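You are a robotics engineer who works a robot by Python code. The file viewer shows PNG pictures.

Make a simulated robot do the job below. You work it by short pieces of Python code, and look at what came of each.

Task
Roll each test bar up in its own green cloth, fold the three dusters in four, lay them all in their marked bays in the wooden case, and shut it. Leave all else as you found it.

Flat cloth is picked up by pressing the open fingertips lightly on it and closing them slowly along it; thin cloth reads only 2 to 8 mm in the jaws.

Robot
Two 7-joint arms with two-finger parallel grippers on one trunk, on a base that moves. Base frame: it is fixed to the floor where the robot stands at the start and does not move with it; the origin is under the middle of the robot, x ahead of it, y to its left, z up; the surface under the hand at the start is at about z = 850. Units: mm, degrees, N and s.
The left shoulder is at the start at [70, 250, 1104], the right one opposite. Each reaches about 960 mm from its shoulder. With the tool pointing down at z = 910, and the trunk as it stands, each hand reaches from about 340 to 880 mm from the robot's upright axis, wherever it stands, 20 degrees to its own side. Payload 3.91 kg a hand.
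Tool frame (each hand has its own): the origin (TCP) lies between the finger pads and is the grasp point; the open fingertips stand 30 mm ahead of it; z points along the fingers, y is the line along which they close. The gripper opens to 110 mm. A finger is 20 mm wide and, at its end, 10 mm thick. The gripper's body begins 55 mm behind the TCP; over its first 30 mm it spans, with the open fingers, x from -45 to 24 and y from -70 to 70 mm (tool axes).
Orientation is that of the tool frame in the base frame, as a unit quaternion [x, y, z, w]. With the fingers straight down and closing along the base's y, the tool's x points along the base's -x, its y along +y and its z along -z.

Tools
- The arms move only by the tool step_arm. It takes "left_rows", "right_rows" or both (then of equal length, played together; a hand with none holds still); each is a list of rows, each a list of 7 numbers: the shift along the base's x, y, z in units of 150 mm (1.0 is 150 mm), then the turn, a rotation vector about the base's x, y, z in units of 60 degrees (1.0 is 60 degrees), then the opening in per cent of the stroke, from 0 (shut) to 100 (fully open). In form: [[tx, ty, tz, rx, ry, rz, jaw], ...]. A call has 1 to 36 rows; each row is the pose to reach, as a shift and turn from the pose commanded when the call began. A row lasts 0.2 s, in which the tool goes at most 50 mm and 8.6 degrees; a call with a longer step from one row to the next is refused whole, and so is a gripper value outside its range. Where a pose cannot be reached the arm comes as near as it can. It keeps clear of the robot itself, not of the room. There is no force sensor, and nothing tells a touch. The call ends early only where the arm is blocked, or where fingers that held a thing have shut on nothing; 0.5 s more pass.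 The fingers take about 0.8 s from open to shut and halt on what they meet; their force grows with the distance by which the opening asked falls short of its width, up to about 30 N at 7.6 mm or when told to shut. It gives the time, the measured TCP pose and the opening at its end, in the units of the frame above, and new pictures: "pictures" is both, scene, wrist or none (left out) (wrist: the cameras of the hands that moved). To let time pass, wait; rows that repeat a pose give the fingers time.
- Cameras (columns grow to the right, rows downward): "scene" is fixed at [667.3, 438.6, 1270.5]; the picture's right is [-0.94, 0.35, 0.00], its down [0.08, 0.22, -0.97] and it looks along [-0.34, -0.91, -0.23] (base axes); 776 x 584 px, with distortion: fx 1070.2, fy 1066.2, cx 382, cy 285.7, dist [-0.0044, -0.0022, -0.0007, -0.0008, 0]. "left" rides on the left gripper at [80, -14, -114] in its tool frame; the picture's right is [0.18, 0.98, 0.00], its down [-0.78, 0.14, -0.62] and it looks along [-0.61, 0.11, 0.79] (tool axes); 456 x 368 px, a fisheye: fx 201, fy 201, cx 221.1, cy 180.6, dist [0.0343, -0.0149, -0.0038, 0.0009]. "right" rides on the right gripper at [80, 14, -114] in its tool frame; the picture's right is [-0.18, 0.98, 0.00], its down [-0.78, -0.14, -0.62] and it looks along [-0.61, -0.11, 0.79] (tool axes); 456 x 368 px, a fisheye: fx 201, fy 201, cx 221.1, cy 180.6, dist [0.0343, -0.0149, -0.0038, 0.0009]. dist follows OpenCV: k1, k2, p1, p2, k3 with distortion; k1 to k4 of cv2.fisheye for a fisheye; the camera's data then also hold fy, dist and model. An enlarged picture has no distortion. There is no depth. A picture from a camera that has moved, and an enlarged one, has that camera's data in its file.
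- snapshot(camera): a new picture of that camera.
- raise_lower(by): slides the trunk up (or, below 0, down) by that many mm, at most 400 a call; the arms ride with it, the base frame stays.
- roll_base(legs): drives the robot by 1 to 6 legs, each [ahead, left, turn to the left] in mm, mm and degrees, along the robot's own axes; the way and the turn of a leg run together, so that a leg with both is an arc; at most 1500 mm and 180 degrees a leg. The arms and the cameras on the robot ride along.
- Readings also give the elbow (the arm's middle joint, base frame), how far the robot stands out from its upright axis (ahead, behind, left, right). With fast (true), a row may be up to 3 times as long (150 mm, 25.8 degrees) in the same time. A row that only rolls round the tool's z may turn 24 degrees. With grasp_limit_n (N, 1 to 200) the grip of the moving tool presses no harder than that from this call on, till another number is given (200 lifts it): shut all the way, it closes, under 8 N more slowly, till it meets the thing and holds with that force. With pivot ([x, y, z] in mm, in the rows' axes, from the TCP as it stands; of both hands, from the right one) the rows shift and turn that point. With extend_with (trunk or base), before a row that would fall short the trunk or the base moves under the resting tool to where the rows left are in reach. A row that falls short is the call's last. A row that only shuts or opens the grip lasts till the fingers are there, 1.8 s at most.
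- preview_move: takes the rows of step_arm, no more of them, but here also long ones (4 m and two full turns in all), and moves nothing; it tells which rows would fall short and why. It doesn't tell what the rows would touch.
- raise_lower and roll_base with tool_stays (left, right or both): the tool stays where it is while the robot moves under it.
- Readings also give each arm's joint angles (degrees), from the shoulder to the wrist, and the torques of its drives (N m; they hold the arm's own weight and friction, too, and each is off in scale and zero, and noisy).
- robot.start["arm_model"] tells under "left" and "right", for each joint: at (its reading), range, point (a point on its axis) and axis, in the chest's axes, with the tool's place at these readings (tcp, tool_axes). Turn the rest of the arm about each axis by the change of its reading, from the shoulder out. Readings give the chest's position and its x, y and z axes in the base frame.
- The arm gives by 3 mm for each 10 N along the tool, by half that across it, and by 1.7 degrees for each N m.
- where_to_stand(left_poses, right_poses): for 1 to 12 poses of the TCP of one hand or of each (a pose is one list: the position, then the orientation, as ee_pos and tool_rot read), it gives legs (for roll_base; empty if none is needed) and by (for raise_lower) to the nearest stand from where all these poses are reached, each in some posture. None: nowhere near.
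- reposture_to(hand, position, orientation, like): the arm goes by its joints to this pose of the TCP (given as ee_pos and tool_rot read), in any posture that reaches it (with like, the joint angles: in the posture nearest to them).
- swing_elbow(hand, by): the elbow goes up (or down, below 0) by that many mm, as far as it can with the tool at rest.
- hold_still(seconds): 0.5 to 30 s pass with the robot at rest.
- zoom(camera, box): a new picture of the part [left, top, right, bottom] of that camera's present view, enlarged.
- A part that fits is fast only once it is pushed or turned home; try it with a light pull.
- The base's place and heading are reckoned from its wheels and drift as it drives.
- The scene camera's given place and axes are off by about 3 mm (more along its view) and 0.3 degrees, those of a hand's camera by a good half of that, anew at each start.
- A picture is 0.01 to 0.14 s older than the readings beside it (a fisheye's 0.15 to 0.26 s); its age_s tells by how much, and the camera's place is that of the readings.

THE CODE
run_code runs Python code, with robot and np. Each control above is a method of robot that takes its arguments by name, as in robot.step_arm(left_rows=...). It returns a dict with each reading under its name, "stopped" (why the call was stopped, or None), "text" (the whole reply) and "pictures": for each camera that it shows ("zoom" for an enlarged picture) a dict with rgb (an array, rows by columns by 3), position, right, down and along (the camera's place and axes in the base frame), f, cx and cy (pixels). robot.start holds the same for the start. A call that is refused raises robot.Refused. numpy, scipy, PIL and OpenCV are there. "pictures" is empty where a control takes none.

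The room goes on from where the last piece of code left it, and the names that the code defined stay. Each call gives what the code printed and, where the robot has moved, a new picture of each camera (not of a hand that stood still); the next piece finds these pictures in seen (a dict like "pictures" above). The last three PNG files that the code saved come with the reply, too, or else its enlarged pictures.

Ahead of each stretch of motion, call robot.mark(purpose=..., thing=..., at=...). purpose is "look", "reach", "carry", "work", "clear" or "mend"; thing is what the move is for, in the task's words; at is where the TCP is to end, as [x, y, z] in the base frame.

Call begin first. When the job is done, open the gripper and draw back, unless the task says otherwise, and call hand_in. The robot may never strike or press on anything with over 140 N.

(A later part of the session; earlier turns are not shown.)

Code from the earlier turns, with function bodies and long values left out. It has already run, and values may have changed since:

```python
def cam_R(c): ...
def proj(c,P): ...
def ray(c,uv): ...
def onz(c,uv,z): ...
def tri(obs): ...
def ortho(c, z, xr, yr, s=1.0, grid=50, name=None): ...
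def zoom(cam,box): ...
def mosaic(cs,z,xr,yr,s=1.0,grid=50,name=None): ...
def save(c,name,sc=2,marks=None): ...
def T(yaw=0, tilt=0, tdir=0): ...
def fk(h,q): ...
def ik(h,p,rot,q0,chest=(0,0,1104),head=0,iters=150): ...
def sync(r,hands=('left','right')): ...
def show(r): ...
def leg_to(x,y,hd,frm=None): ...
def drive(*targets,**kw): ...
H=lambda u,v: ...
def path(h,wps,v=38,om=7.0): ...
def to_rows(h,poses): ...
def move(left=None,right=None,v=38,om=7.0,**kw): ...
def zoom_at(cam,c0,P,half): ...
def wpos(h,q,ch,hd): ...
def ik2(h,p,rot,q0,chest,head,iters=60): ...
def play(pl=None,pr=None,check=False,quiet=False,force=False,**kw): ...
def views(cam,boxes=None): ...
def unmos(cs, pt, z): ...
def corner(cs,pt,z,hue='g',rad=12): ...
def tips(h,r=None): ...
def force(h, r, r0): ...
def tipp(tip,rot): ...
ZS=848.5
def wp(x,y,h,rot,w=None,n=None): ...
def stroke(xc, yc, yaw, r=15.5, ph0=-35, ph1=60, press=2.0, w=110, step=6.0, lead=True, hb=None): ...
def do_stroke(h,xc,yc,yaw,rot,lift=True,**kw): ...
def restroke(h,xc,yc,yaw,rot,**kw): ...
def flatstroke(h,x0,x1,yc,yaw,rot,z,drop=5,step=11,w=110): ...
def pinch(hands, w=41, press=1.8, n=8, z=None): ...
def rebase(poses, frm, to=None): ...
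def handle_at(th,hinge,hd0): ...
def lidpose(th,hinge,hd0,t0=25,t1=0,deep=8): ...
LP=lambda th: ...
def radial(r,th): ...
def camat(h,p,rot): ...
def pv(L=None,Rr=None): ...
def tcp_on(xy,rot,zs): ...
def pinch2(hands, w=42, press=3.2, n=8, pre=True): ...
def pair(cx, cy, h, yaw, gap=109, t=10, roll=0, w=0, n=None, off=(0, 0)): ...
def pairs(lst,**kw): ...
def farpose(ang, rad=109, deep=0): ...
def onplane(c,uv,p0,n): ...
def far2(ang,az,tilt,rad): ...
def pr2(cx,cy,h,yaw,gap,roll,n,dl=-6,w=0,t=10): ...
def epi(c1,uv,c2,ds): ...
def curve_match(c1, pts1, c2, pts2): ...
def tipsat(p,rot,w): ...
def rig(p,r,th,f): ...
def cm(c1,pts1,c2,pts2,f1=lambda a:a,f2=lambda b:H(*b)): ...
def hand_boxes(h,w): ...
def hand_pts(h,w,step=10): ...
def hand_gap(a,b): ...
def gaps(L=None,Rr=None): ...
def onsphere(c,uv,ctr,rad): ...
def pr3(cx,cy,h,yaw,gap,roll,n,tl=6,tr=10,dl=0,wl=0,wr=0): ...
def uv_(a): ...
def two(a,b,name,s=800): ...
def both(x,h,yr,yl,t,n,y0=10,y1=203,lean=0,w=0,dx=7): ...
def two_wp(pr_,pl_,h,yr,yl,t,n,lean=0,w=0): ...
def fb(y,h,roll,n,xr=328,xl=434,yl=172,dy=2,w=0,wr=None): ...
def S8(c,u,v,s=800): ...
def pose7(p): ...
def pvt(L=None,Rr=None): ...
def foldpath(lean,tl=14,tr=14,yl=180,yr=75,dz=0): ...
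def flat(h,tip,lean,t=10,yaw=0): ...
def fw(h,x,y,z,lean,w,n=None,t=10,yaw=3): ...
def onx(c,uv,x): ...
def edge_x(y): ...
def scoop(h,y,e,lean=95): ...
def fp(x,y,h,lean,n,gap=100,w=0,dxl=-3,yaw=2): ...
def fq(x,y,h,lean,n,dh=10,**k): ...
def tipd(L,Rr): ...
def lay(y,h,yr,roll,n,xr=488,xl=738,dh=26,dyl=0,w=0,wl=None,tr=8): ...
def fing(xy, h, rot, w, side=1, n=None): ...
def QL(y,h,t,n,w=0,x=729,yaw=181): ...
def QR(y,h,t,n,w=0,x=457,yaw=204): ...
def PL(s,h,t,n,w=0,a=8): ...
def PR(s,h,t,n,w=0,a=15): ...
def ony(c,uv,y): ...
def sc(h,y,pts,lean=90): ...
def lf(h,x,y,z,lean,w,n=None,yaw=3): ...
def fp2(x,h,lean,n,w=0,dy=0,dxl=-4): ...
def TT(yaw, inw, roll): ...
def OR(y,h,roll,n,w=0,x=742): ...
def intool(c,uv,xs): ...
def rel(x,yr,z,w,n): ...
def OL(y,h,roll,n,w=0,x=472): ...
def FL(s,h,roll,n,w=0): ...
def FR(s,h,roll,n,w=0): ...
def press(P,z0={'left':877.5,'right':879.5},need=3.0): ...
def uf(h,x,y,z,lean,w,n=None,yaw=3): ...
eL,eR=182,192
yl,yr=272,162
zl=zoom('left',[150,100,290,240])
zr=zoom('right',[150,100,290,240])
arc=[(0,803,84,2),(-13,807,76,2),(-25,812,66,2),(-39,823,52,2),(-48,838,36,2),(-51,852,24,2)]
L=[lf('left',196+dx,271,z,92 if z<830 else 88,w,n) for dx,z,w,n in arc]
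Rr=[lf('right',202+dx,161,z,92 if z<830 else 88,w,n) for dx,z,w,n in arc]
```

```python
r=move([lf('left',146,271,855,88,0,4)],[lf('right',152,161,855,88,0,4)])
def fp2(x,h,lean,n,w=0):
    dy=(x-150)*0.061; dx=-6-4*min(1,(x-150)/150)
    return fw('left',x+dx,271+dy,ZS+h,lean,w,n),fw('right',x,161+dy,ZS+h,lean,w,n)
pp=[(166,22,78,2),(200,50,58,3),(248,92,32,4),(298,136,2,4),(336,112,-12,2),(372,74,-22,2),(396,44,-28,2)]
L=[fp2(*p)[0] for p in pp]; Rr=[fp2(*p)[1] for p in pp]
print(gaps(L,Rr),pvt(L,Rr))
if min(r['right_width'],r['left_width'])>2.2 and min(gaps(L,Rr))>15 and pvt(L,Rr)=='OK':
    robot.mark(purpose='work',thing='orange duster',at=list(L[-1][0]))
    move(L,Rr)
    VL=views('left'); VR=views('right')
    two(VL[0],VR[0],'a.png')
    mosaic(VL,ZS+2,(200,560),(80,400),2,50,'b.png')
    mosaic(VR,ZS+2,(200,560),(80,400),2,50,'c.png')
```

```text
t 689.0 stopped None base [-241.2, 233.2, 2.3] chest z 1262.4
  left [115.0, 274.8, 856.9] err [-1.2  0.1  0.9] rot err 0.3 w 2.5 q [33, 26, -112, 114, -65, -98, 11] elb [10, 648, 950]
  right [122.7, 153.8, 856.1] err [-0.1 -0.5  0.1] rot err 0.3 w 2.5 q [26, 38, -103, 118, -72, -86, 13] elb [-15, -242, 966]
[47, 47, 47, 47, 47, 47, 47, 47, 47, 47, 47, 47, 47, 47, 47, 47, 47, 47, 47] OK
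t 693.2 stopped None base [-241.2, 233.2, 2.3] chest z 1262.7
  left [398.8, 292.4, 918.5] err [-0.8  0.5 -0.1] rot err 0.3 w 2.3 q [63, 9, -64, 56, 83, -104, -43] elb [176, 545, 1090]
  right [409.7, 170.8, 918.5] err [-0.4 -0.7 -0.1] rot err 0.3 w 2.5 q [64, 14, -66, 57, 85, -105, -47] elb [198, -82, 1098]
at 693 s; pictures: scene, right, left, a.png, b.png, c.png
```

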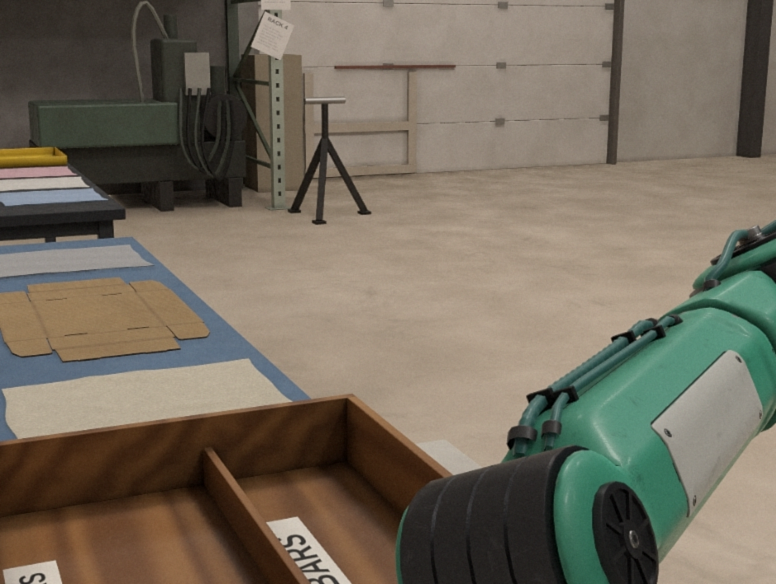

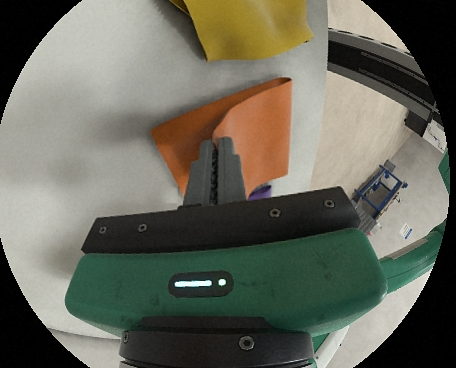

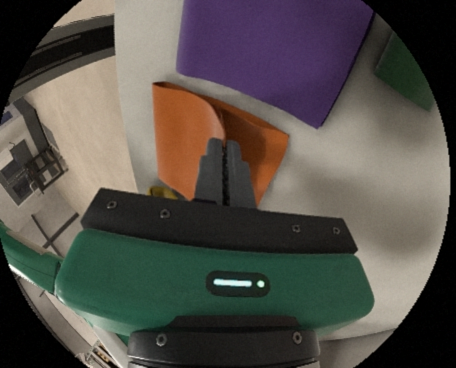

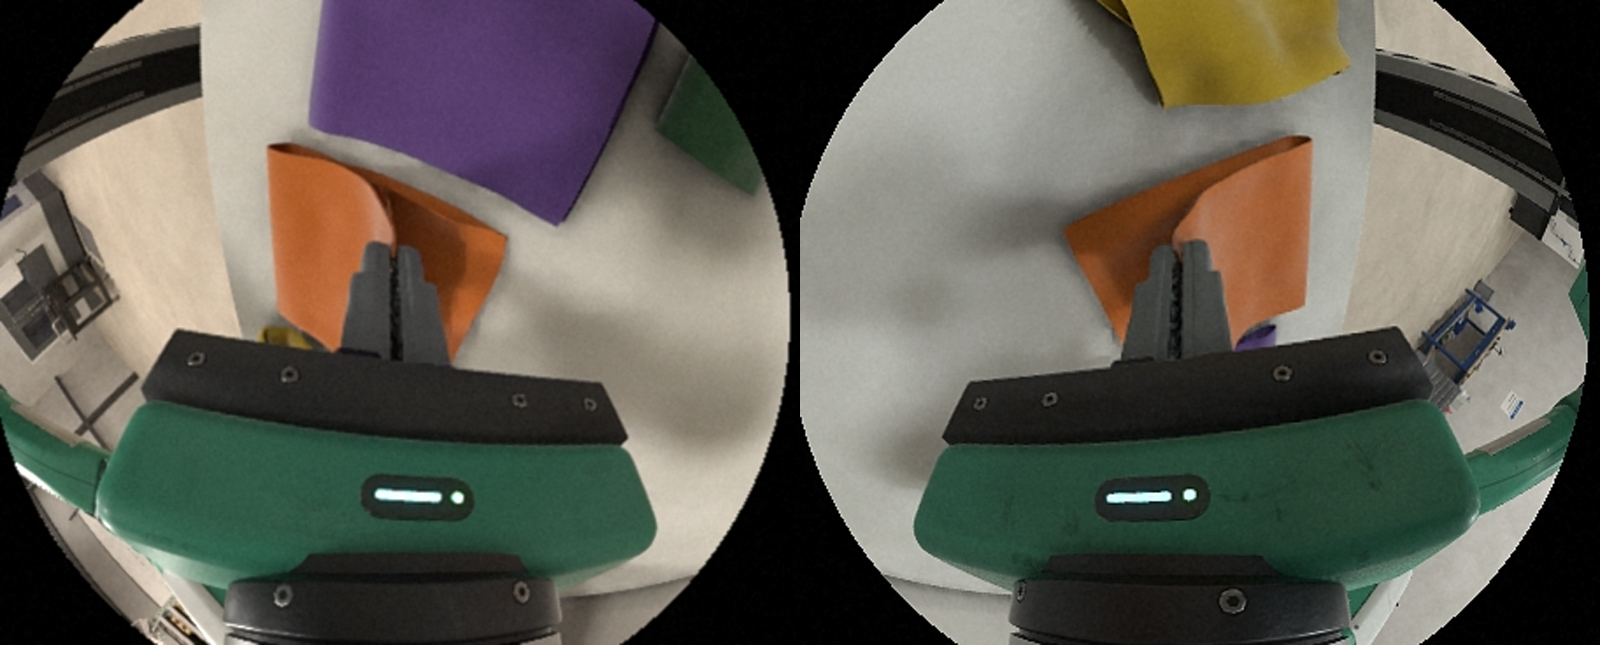

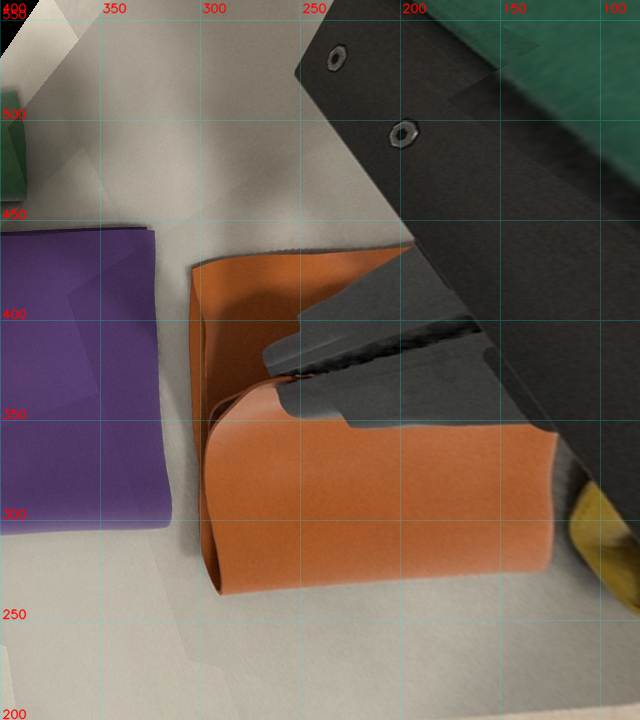

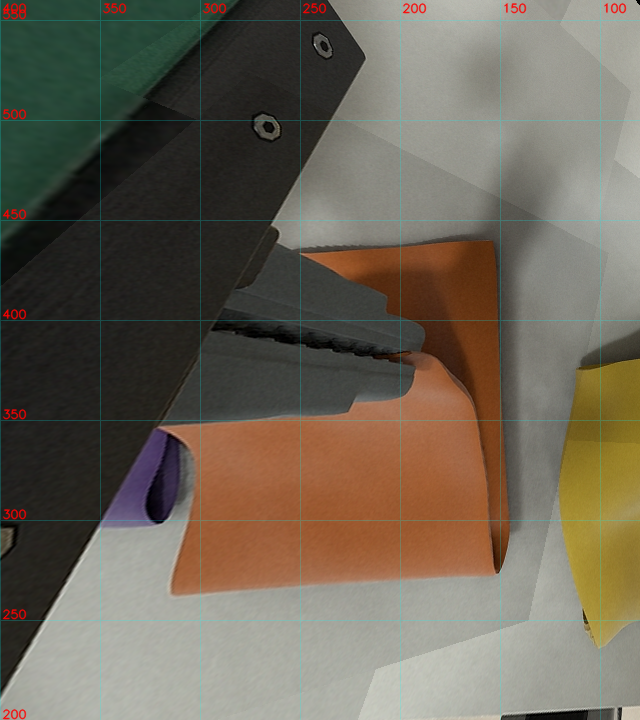

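```python
def fp3(x,h,lean,n,w=0): return fw('left',x-12,287,ZS+h,lean,w,n),fw('right',x,175,ZS+h,lean,w,n)
pp=[(410,38,-29,1),(419,21,-30,2),(420,21,-29,2,20),(430,32,-22,2,20),(434,62,-12,2,20),(410,120,-2,3,30)]
L=[fp3(*p)[0] for p in pp]; Rr=[fp3(*p)[1] for p in pp]
print(gaps(L,Rr),pvt(L,Rr))
if min(gaps(L,Rr))>15 and pvt(L,Rr)=='OK':
    move(L[:2],Rr[:2])
    robot.mark(purpose='clear',thing='orange duster',at=list(L[-1][0]))
    move(L[2:],Rr[2:])
    VL=views('left'); VR=views('right')
    two(VL[0],VR[0],'a.png')
    mosaic(VL,ZS+2,(150,560),(80,560),2,50,'b.png')
    mosaic(VR,ZS+2,(150,560),(-120,360),2,50,'c.png')
```

```text
[50, 50, 50, 50, 50, 49, 49, 49, 49, 49, 49, 49] OK
t 694.8 stopped None base [-241.2, 233.2, 2.3] chest z 1262.7
  left [421.0, 292.8, 895.4] err [-0.5 -0.2  0.3] rot err 0.3 w 2.3 q [65, 4, -64, 43, 82, -104, -51] elb [185, 510, 1099]
  right [434.3, 169.9, 895.7] err [ 0.3 -0.7  0.6] rot err 0.4 w 2.5 q [65, 9, -66, 44, 84, -105, -55] elb [206, -46, 1105]
t 697.8 stopped None base [-241.2, 233.2, 2.3] chest z 1263.5
  left [398.1, 292.6, 998.8] err [-0.7  0.3  0.8] rot err 0.1 w 30.4 q [66, 19, -64, 83, 71, -96, -32] elb [170, 609, 1114]
  right [410.9, 169.4, 998.4] err [-0.4 -0.5  0.4] rot err 0.1 w 29.8 q [66, 24, -65, 84, 74, -95, -37] elb [189, -150, 1123]
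at 698 s; pictures: scene, right, left, a.png, b.png, c.png
```

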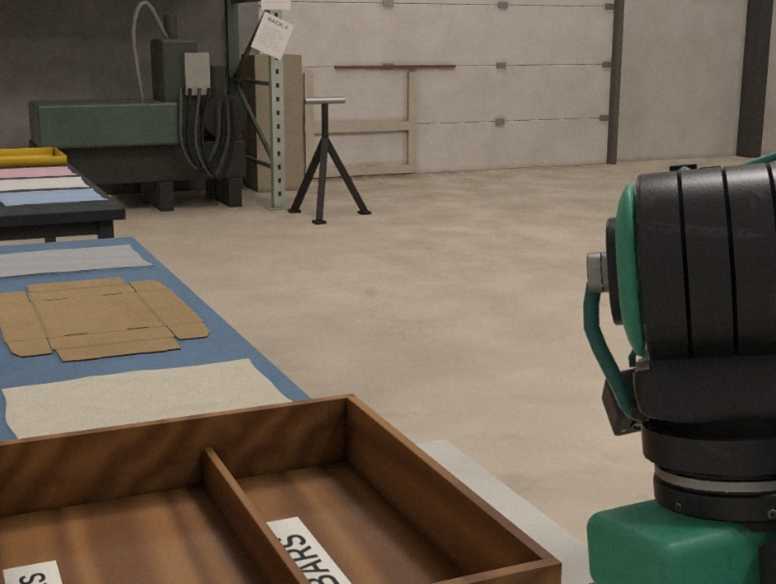

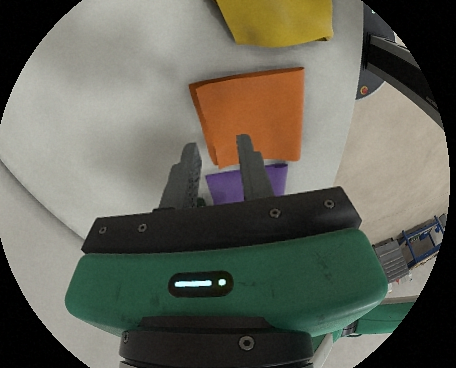

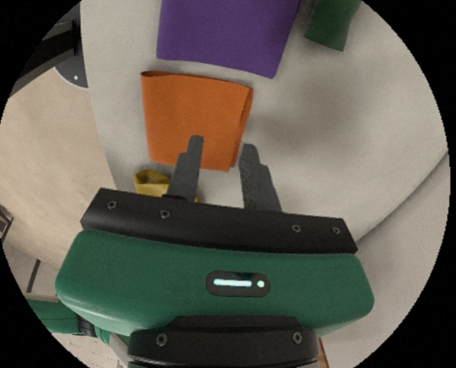

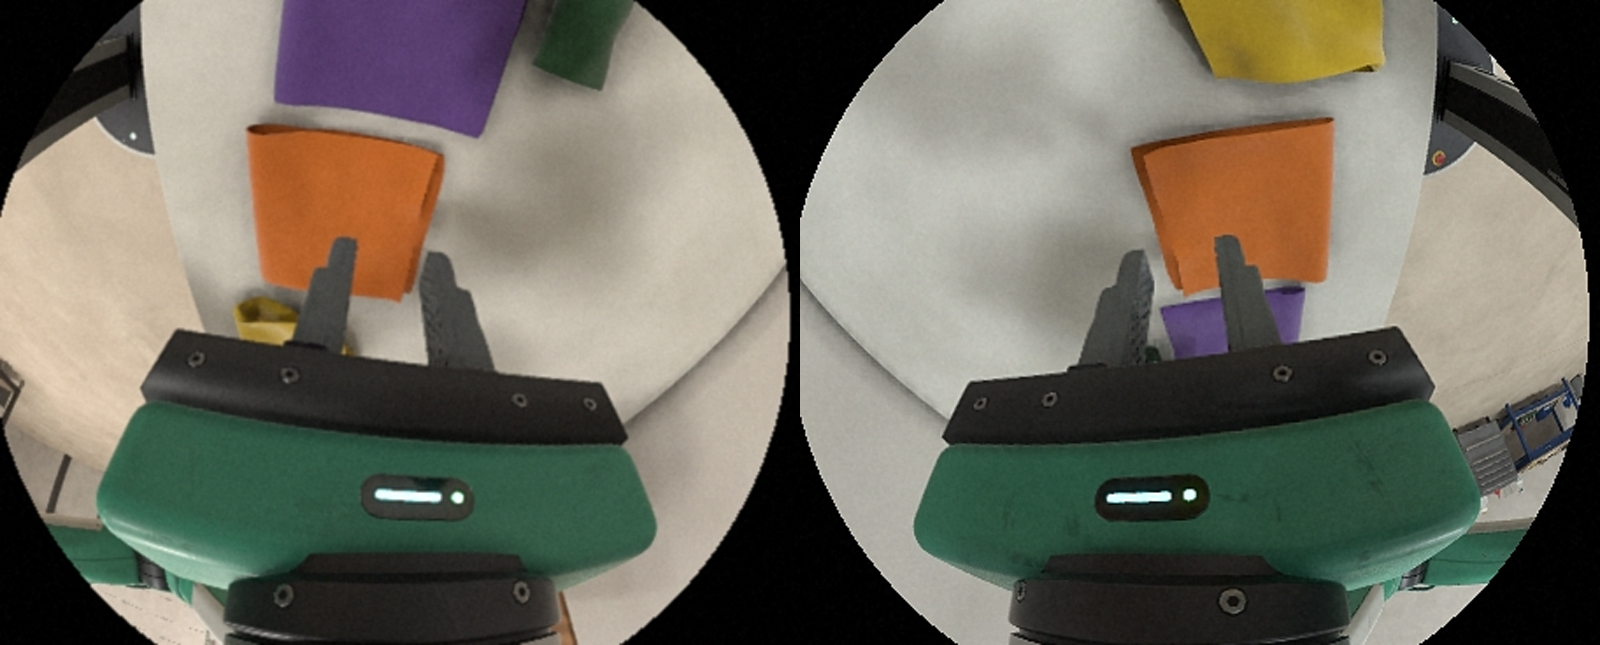

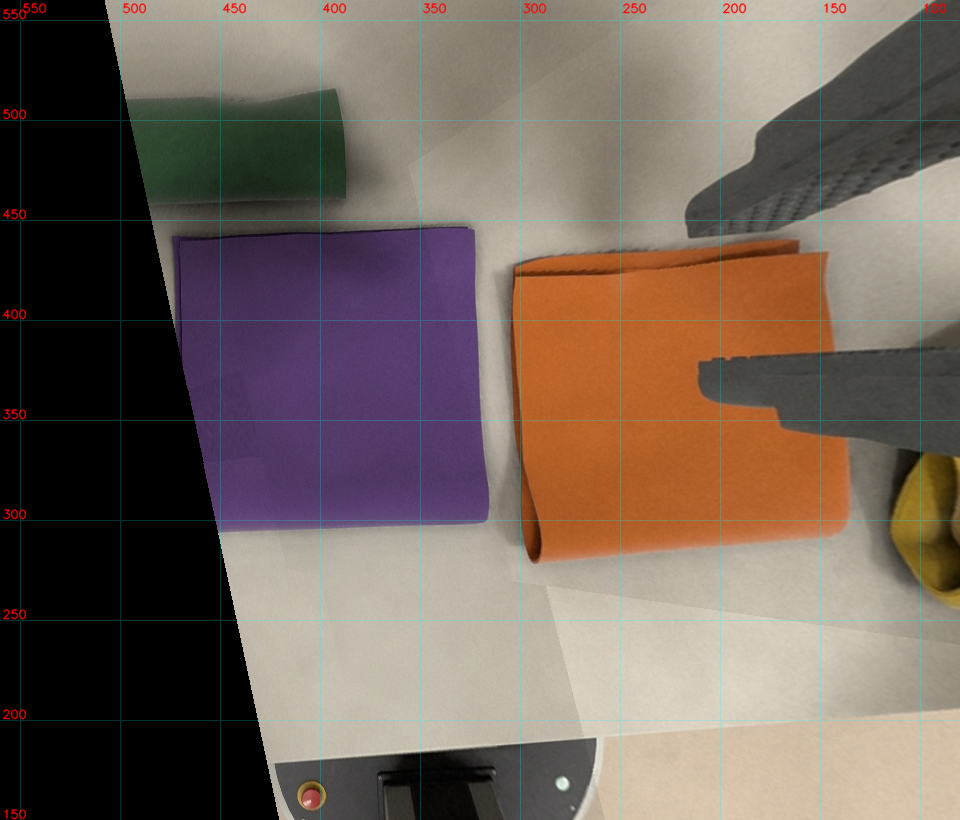

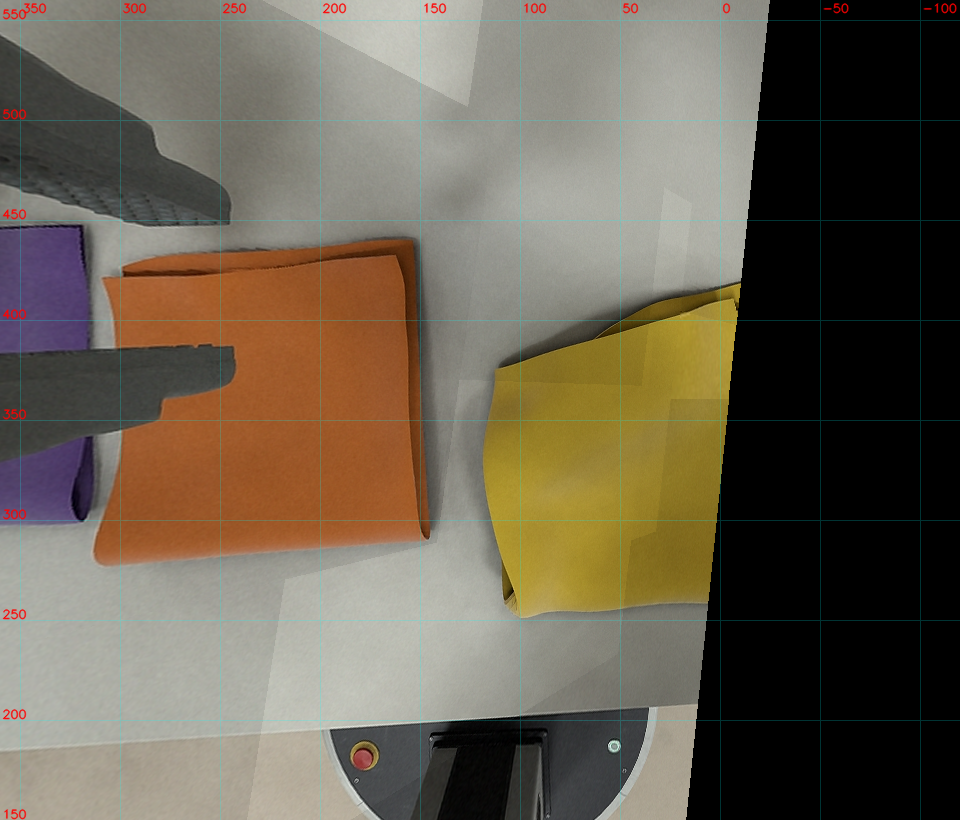

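```python
a=zoom('right',[200,0,350,75]); save(a,'a.png',2)
b=zoom('left',[125,160,215,215]); save(b,'b.png',2)
print(a['position'])
```

```text
[ 404.9   69.3 1096.8]
at 698 s; pictures: a.png, b.png
```

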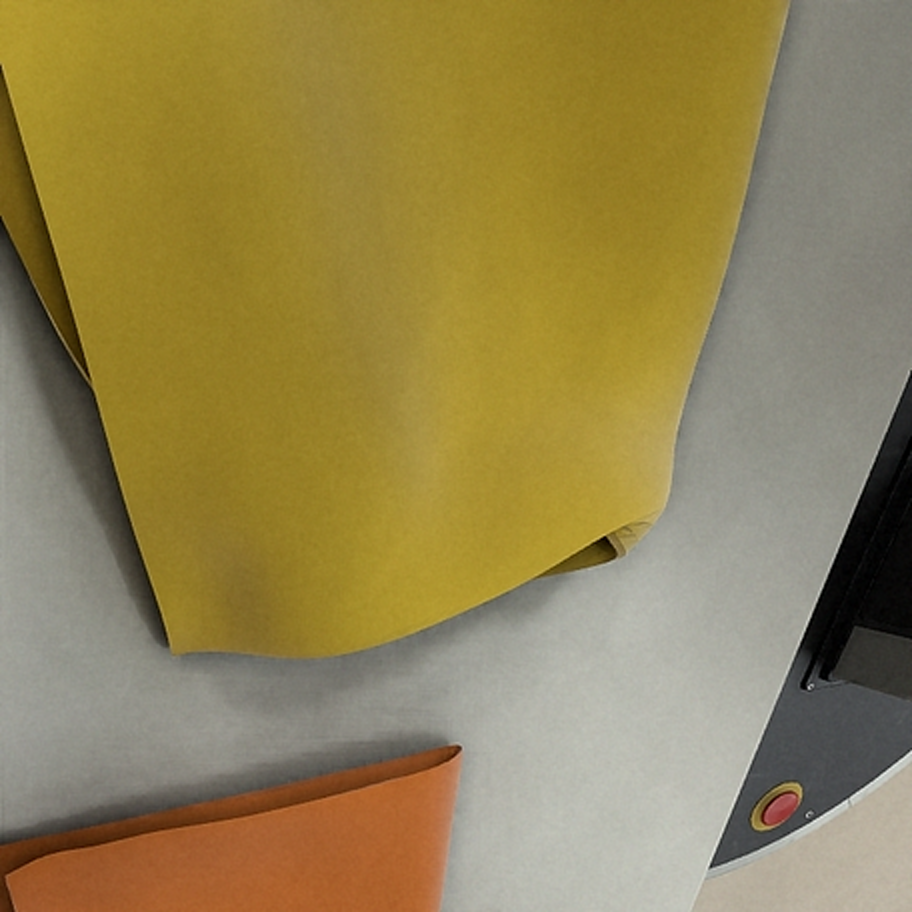

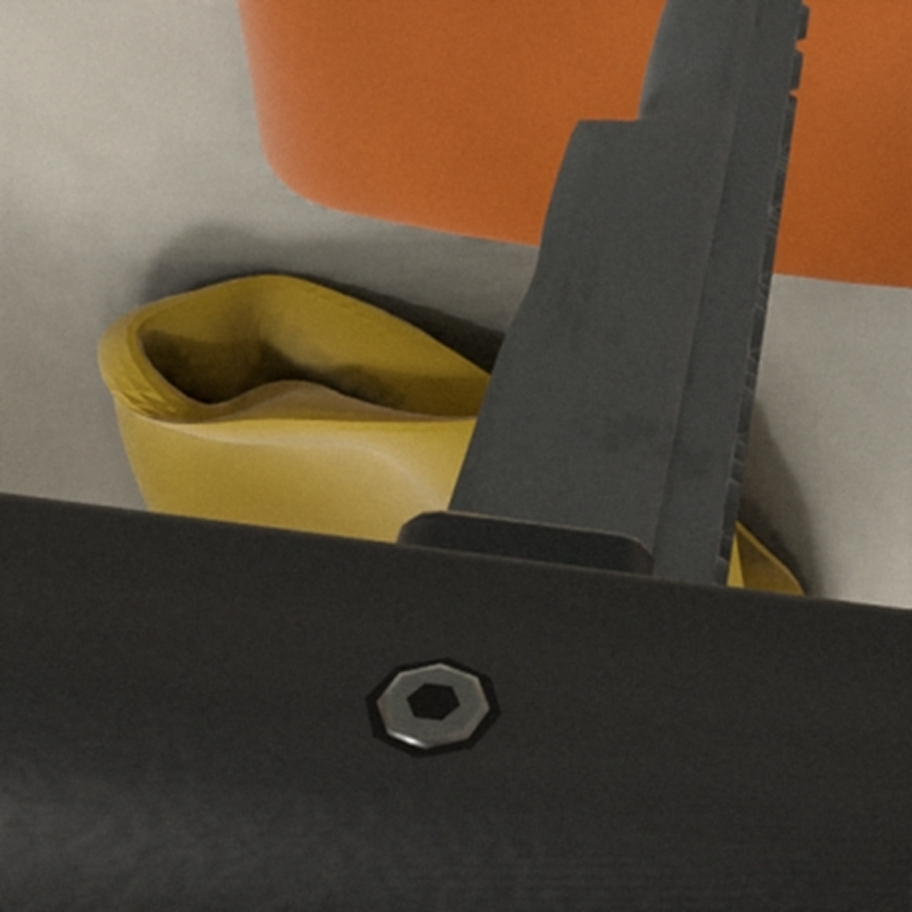

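```python
robot.mark(purpose='mend',thing='yellow duster',at=[408,0,930])
r=drive((25,172,2.0))
L=[wp(540,130,110,T(335,0,0),32,4),wp(412,-2,62,T(405,4,135),32,5)]
Rr=[wp(640,20,125,T(70,4,135),32,4),wp(600,-40,125,T(45,4,135),32,5)]
print(gaps(L,Rr),pvt(L,Rr))
if min(gaps(L,Rr))>15 and pvt(L,Rr)=='OK':
    move(L,Rr)
    VL=views('left'); VR=views('right')
    two(VL[0],VR[0],'a.png')
    mosaic(VL,ZS+4,(240,480),(-90,150),3.3,25,'b.png')
```

```text
t 700.6 stopped None base [27.1, 168.6, 1.8] chest z 1263.5
  left [665.2, 227.0, 999.0] err [0. 0. 0.] rot err 0.0 w 30.4 q [66, 19, -64, 83, 71, -96, -32] elb [438, 544, 1114]
  right [677.9, 103.8, 999.0] err [0. 0. 0.] rot err 0.0 w 29.8 q [66, 24, -65, 84, 74, -95, -37] elb [456, -215, 1123]
[57, 69, 82, 90, 96, 90, 84, 77, 68, 59, 51, 45, 39, 32, 26, 26, 31, 36, 41, 47, 53, 57] OK
t 705.9 stopped None base [27.1, 168.6, 1.8] chest z 1264.3
  left [413.5, -4.2, 940.0] err [ 0.  -0.7 -0.4] rot err 0.2 w 30.4 q [62, -8, -85, 93, 65, -102, 141] elb [437, 354, 1080]
  right [601.4, -42.1, 1003.1] err [-0.1 -0.6 -0.3] rot err 0.3 w 32.9 q [59, 44, -59, 104, 74, -102, 10] elb [379, -334, 1119]
at 706 s; pictures: scene, right, left, a.png, b.png
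```

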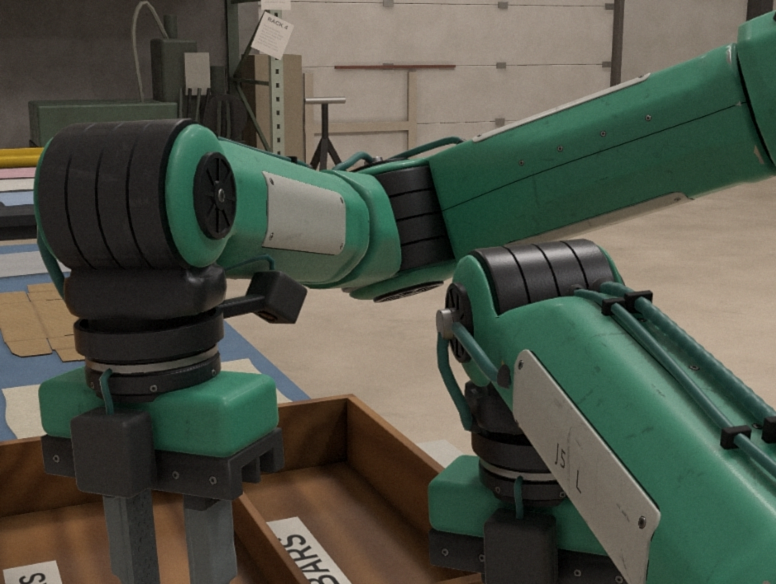

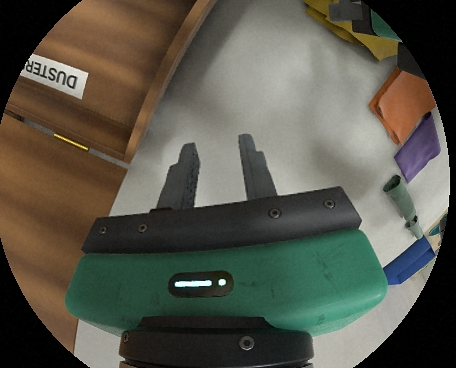

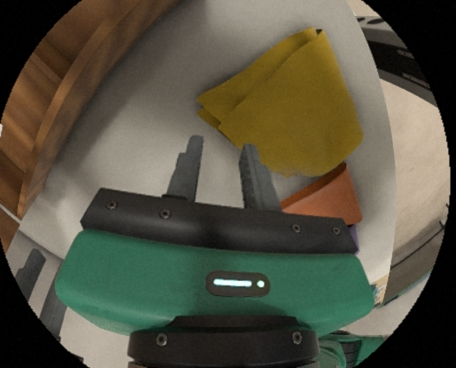

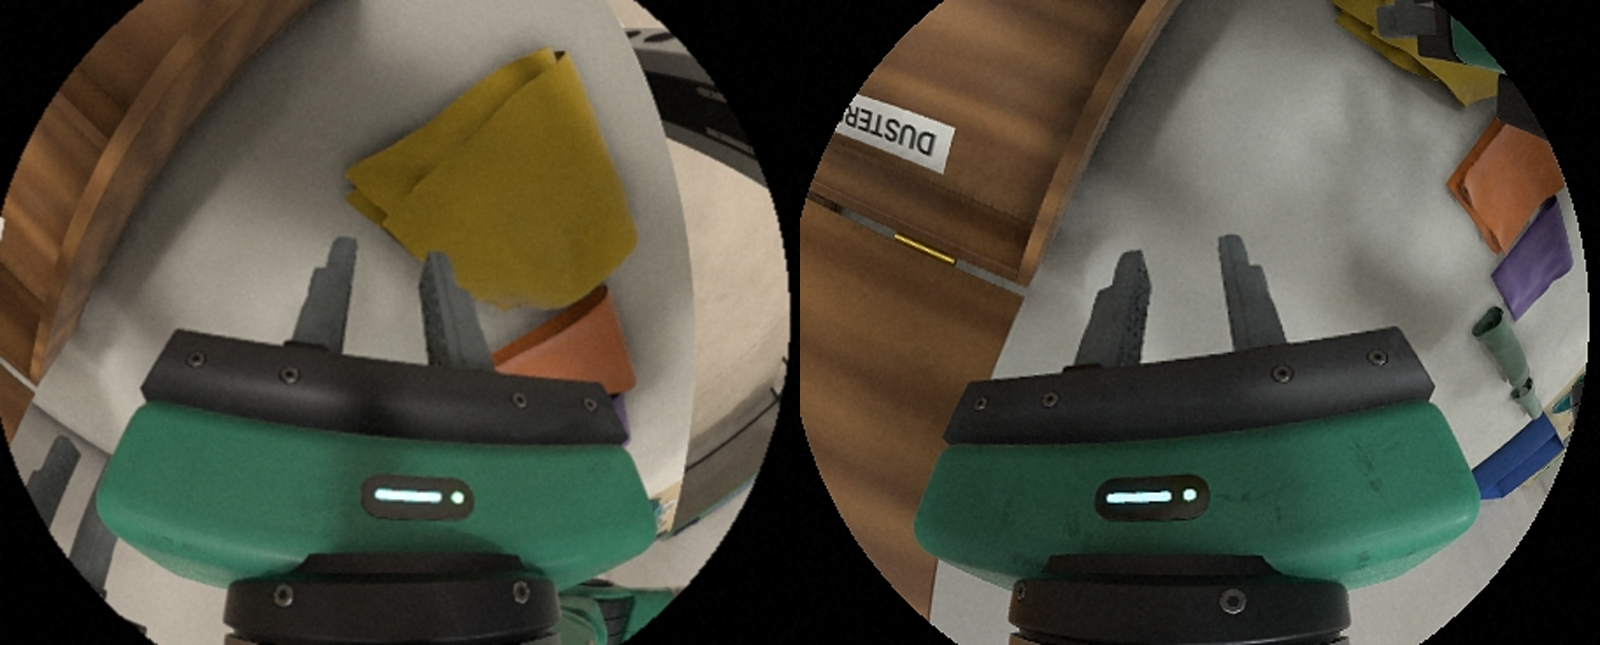

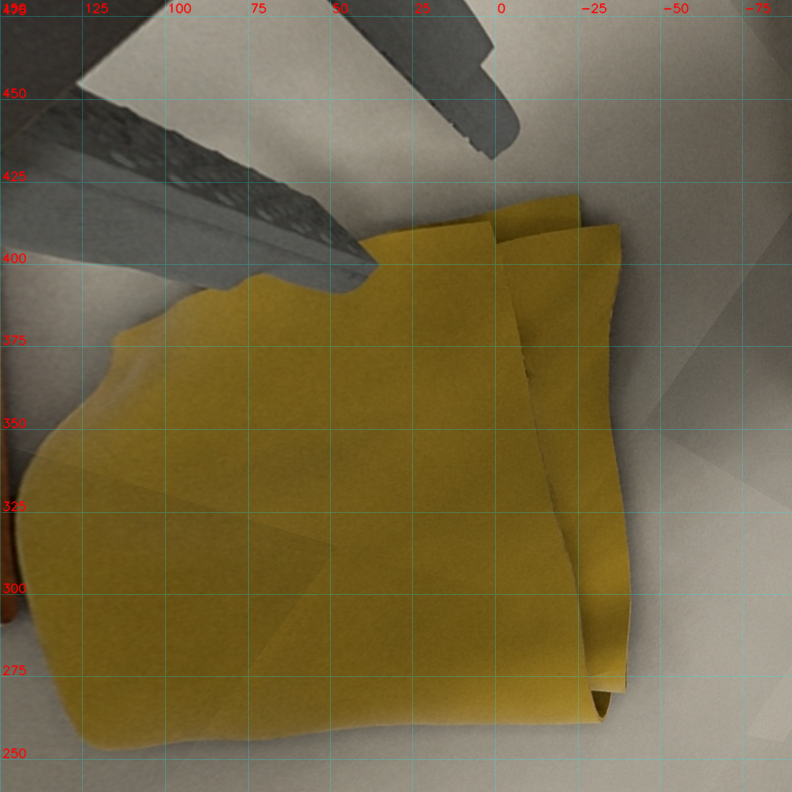

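```python
cl=robot.snapshot(camera='left')['pictures']['left']; cr=robot.snapshot(camera='right')['pictures']['right']; cs=robot.snapshot(camera='scene')['pictures']['scene']
two(cl,cr,'a.png'); save(cs,'b.png',1.5)
V=views('right'); mosaic(V,ZS+5,(180,560),(-140,330),2.0,50,'c.png');
```

```text
at 706 s; pictures: a.png, b.png, c.png
```

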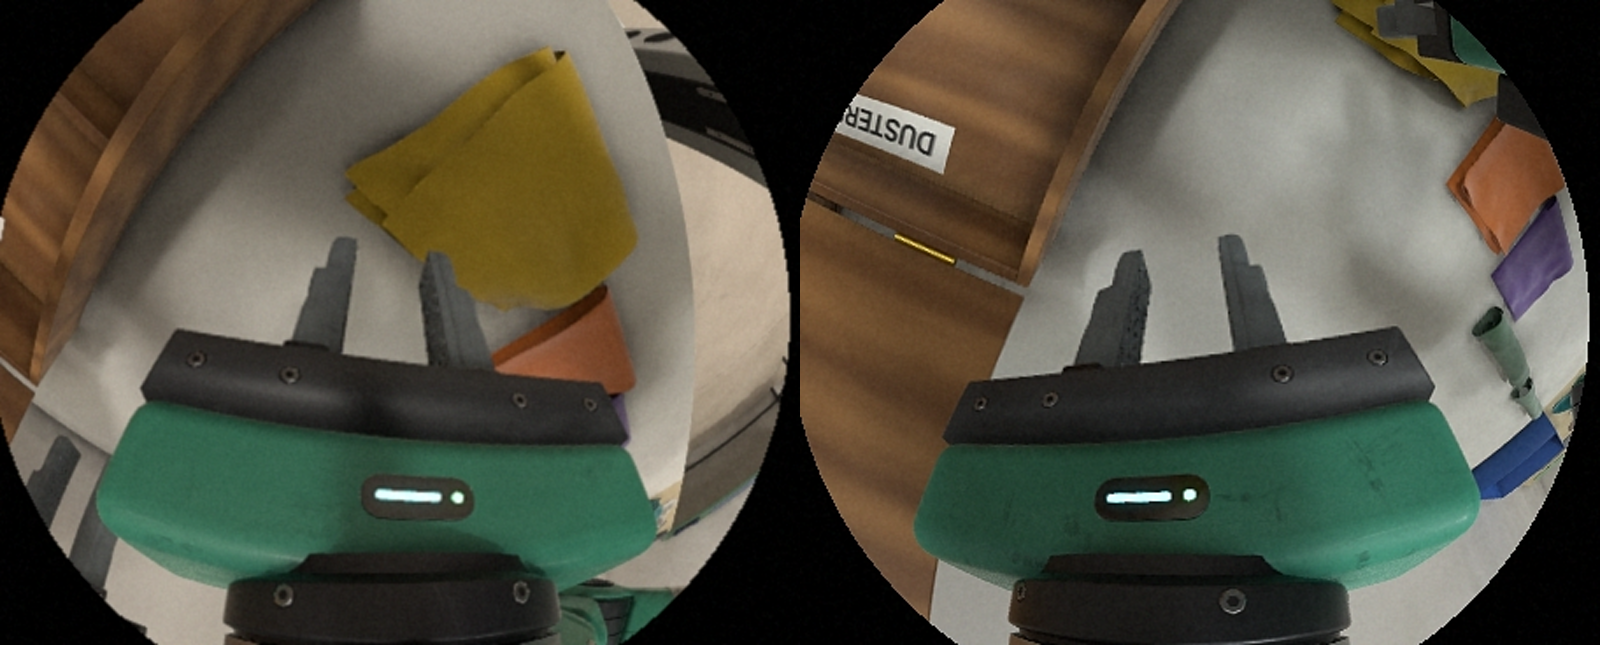

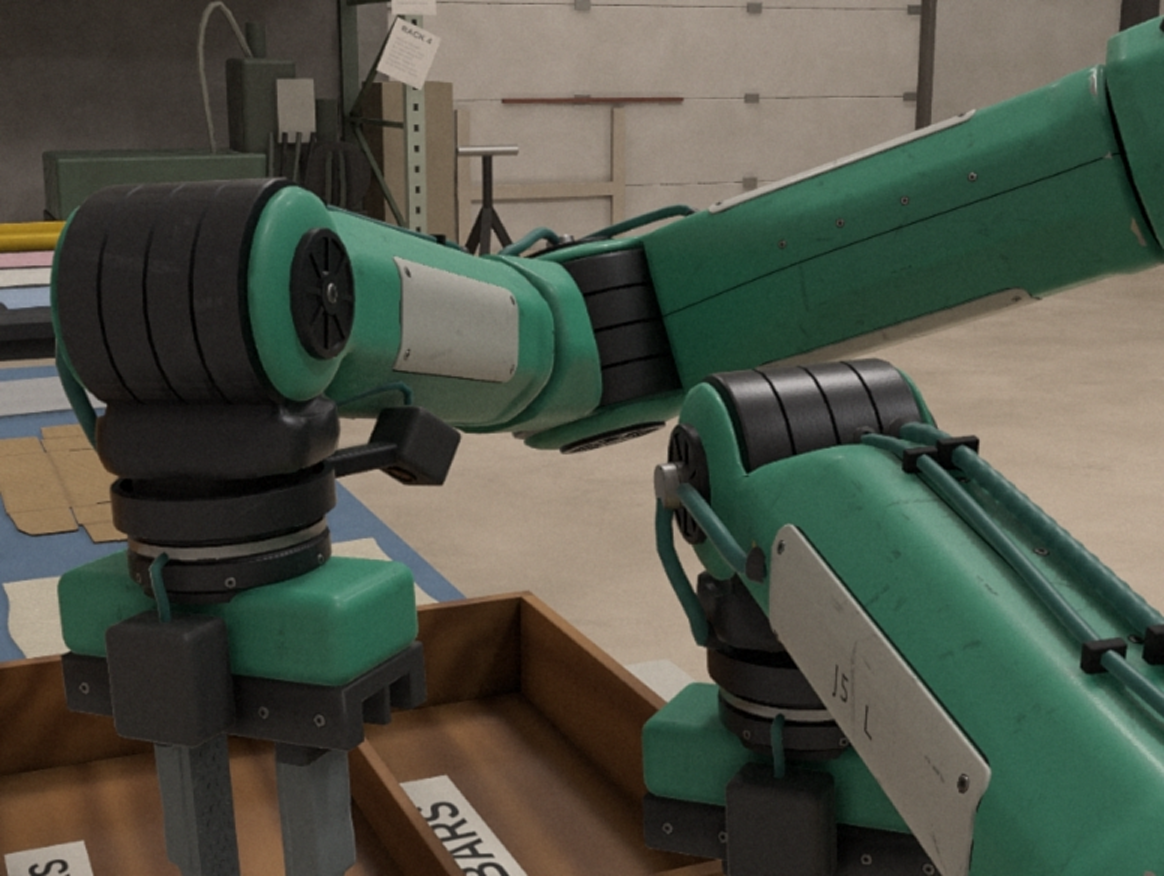

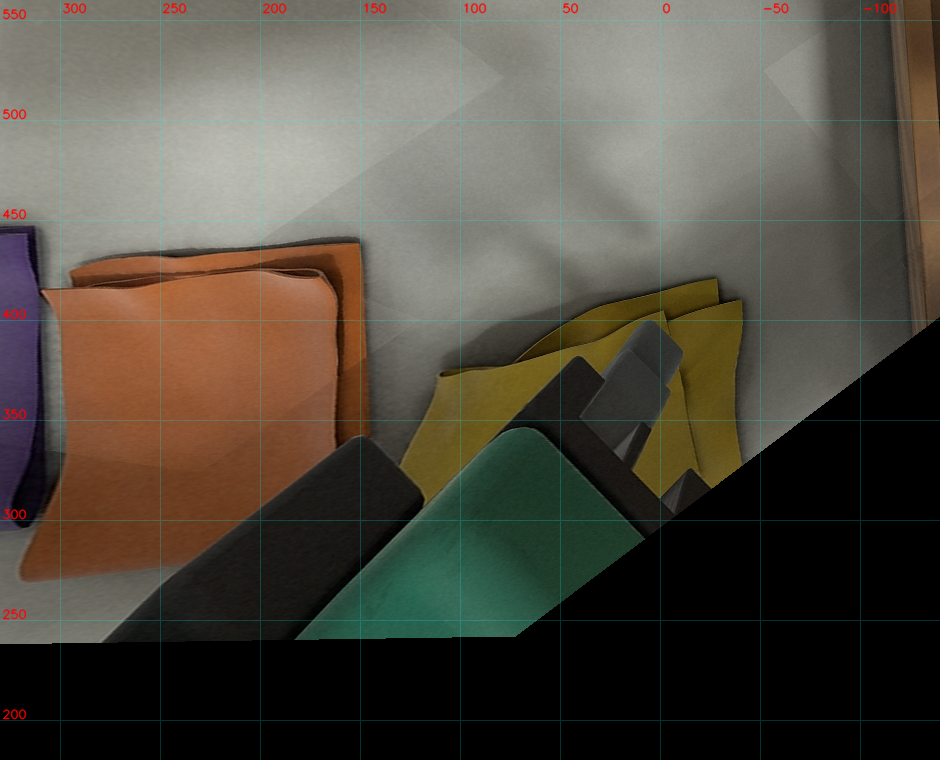

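```python
z1=zoom('left',[185,15,375,190]); save(z1,'a.png',2)
V=views('left',[[185,15,375,190],[185,80,260,150],[270,15,350,90],[230,110,375,190]]); mosaic(V,ZS+5,(220,470),(-90,160),3.5,50,'b.png')
z2=zoom('right',[295,0,410,90]); save(z2,'c.png',2)
```

```text
at 706 s; pictures: a.png, b.png, c.png
```

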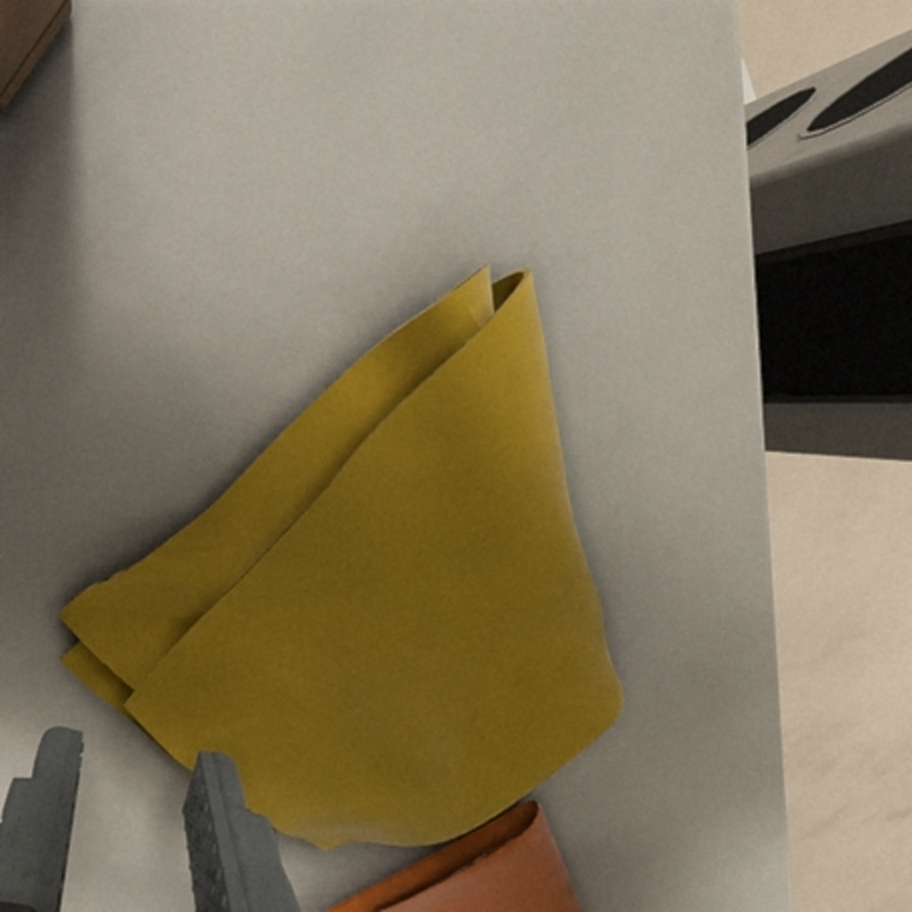

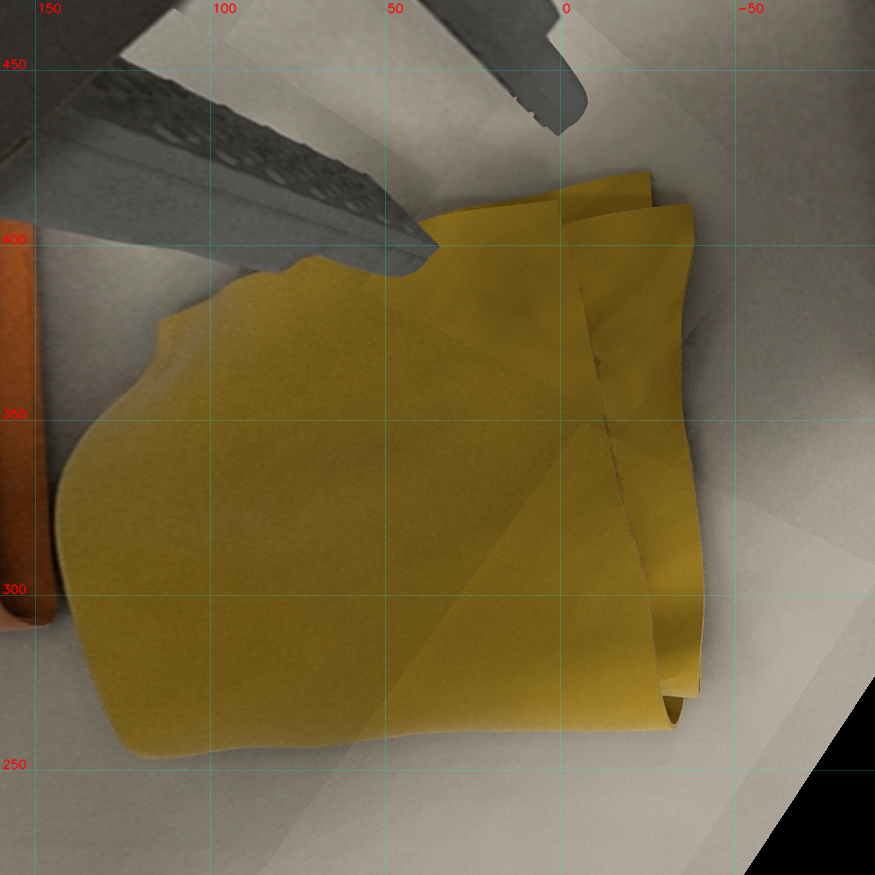

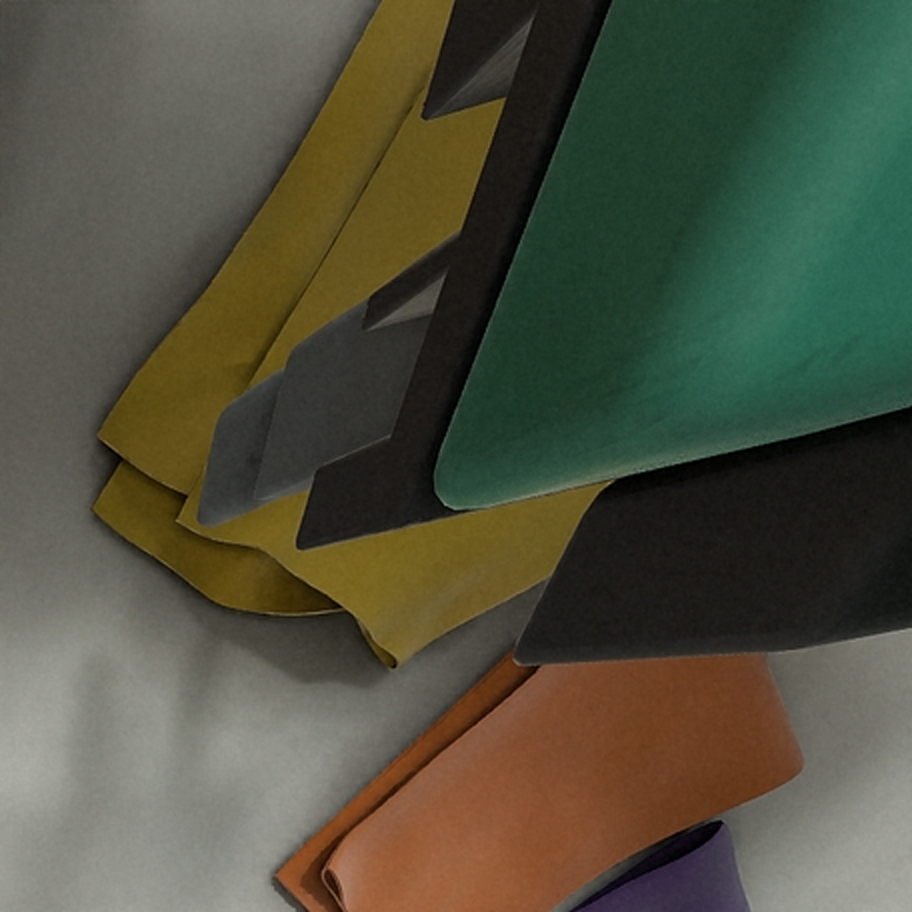

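```python
for a,b in [((125,705),(177,521)),((60,617),(97,436)),((62,657),(91,508)),((331,849),(394,667))]:
    print(tri([(z1,H(*a)),(z2,H(*b))]), onz(z1,H(*a),ZS+10).round(1))
print(z1['position'],z2['position'])
```

```text
(array([410.1,  -3.9, 864.5]), array([1.1, 1.1])) [[ 4.113e+02 -4.000e-01  8.585e+02]]
(array([411.4, -38.9, 855.8]), array([1.9, 1.9])) [[411.  -37.4 858.5]]
(array([420.1, -26.8, 852. ]), array([1.4, 1.4])) [[418.6 -27.  858.5]]
(array([376.6, 106.3, 860.3]), array([1.2, 1.2])) [[376.3 109.6 858.5]]
[ 372.2  -76.3 1053.1] [ 539.5  -96.1 1116.8]
at 706 s; pictures: none, as the robot has not moved
```

```python
rot=T(405,2,135)
robot.mark(purpose='mend',thing='yellow duster, top corner (refold)',at=fing((395,14),9,rot,35)[0].tolist())
L=[fing((395,14),22,rot,35,1,3),fing((395,14),9.5,rot,35,1,2)]
print(pvt(L),min(gaps(L)))
r=move(left=L)
z1=zoom('left',[165,85,285,185]); z2=zoom('right',[295,0,410,96]); two(z1,z2,'a.png')
```

```text
OK 60
t 707.2 stopped None base [27.1, 168.6, 1.8] chest z 1263.0
  left [408.3, 1.1, 886.6] err [ 0.2  0.2 -0.8] rot err 0.2 w 30.4 q [59, -6, -90, 92, 60, -96, 141] elb [428, 367, 1058]
  right [601.4, -42.1, 1003.2] err [-0.1 -0.6 -0.2] rot err 0.3 w 32.9 q [59, 44, -59, 104, 74, -102, 10] elb [380, -334, 1118]
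at 707 s; pictures: scene, left, a.png
```

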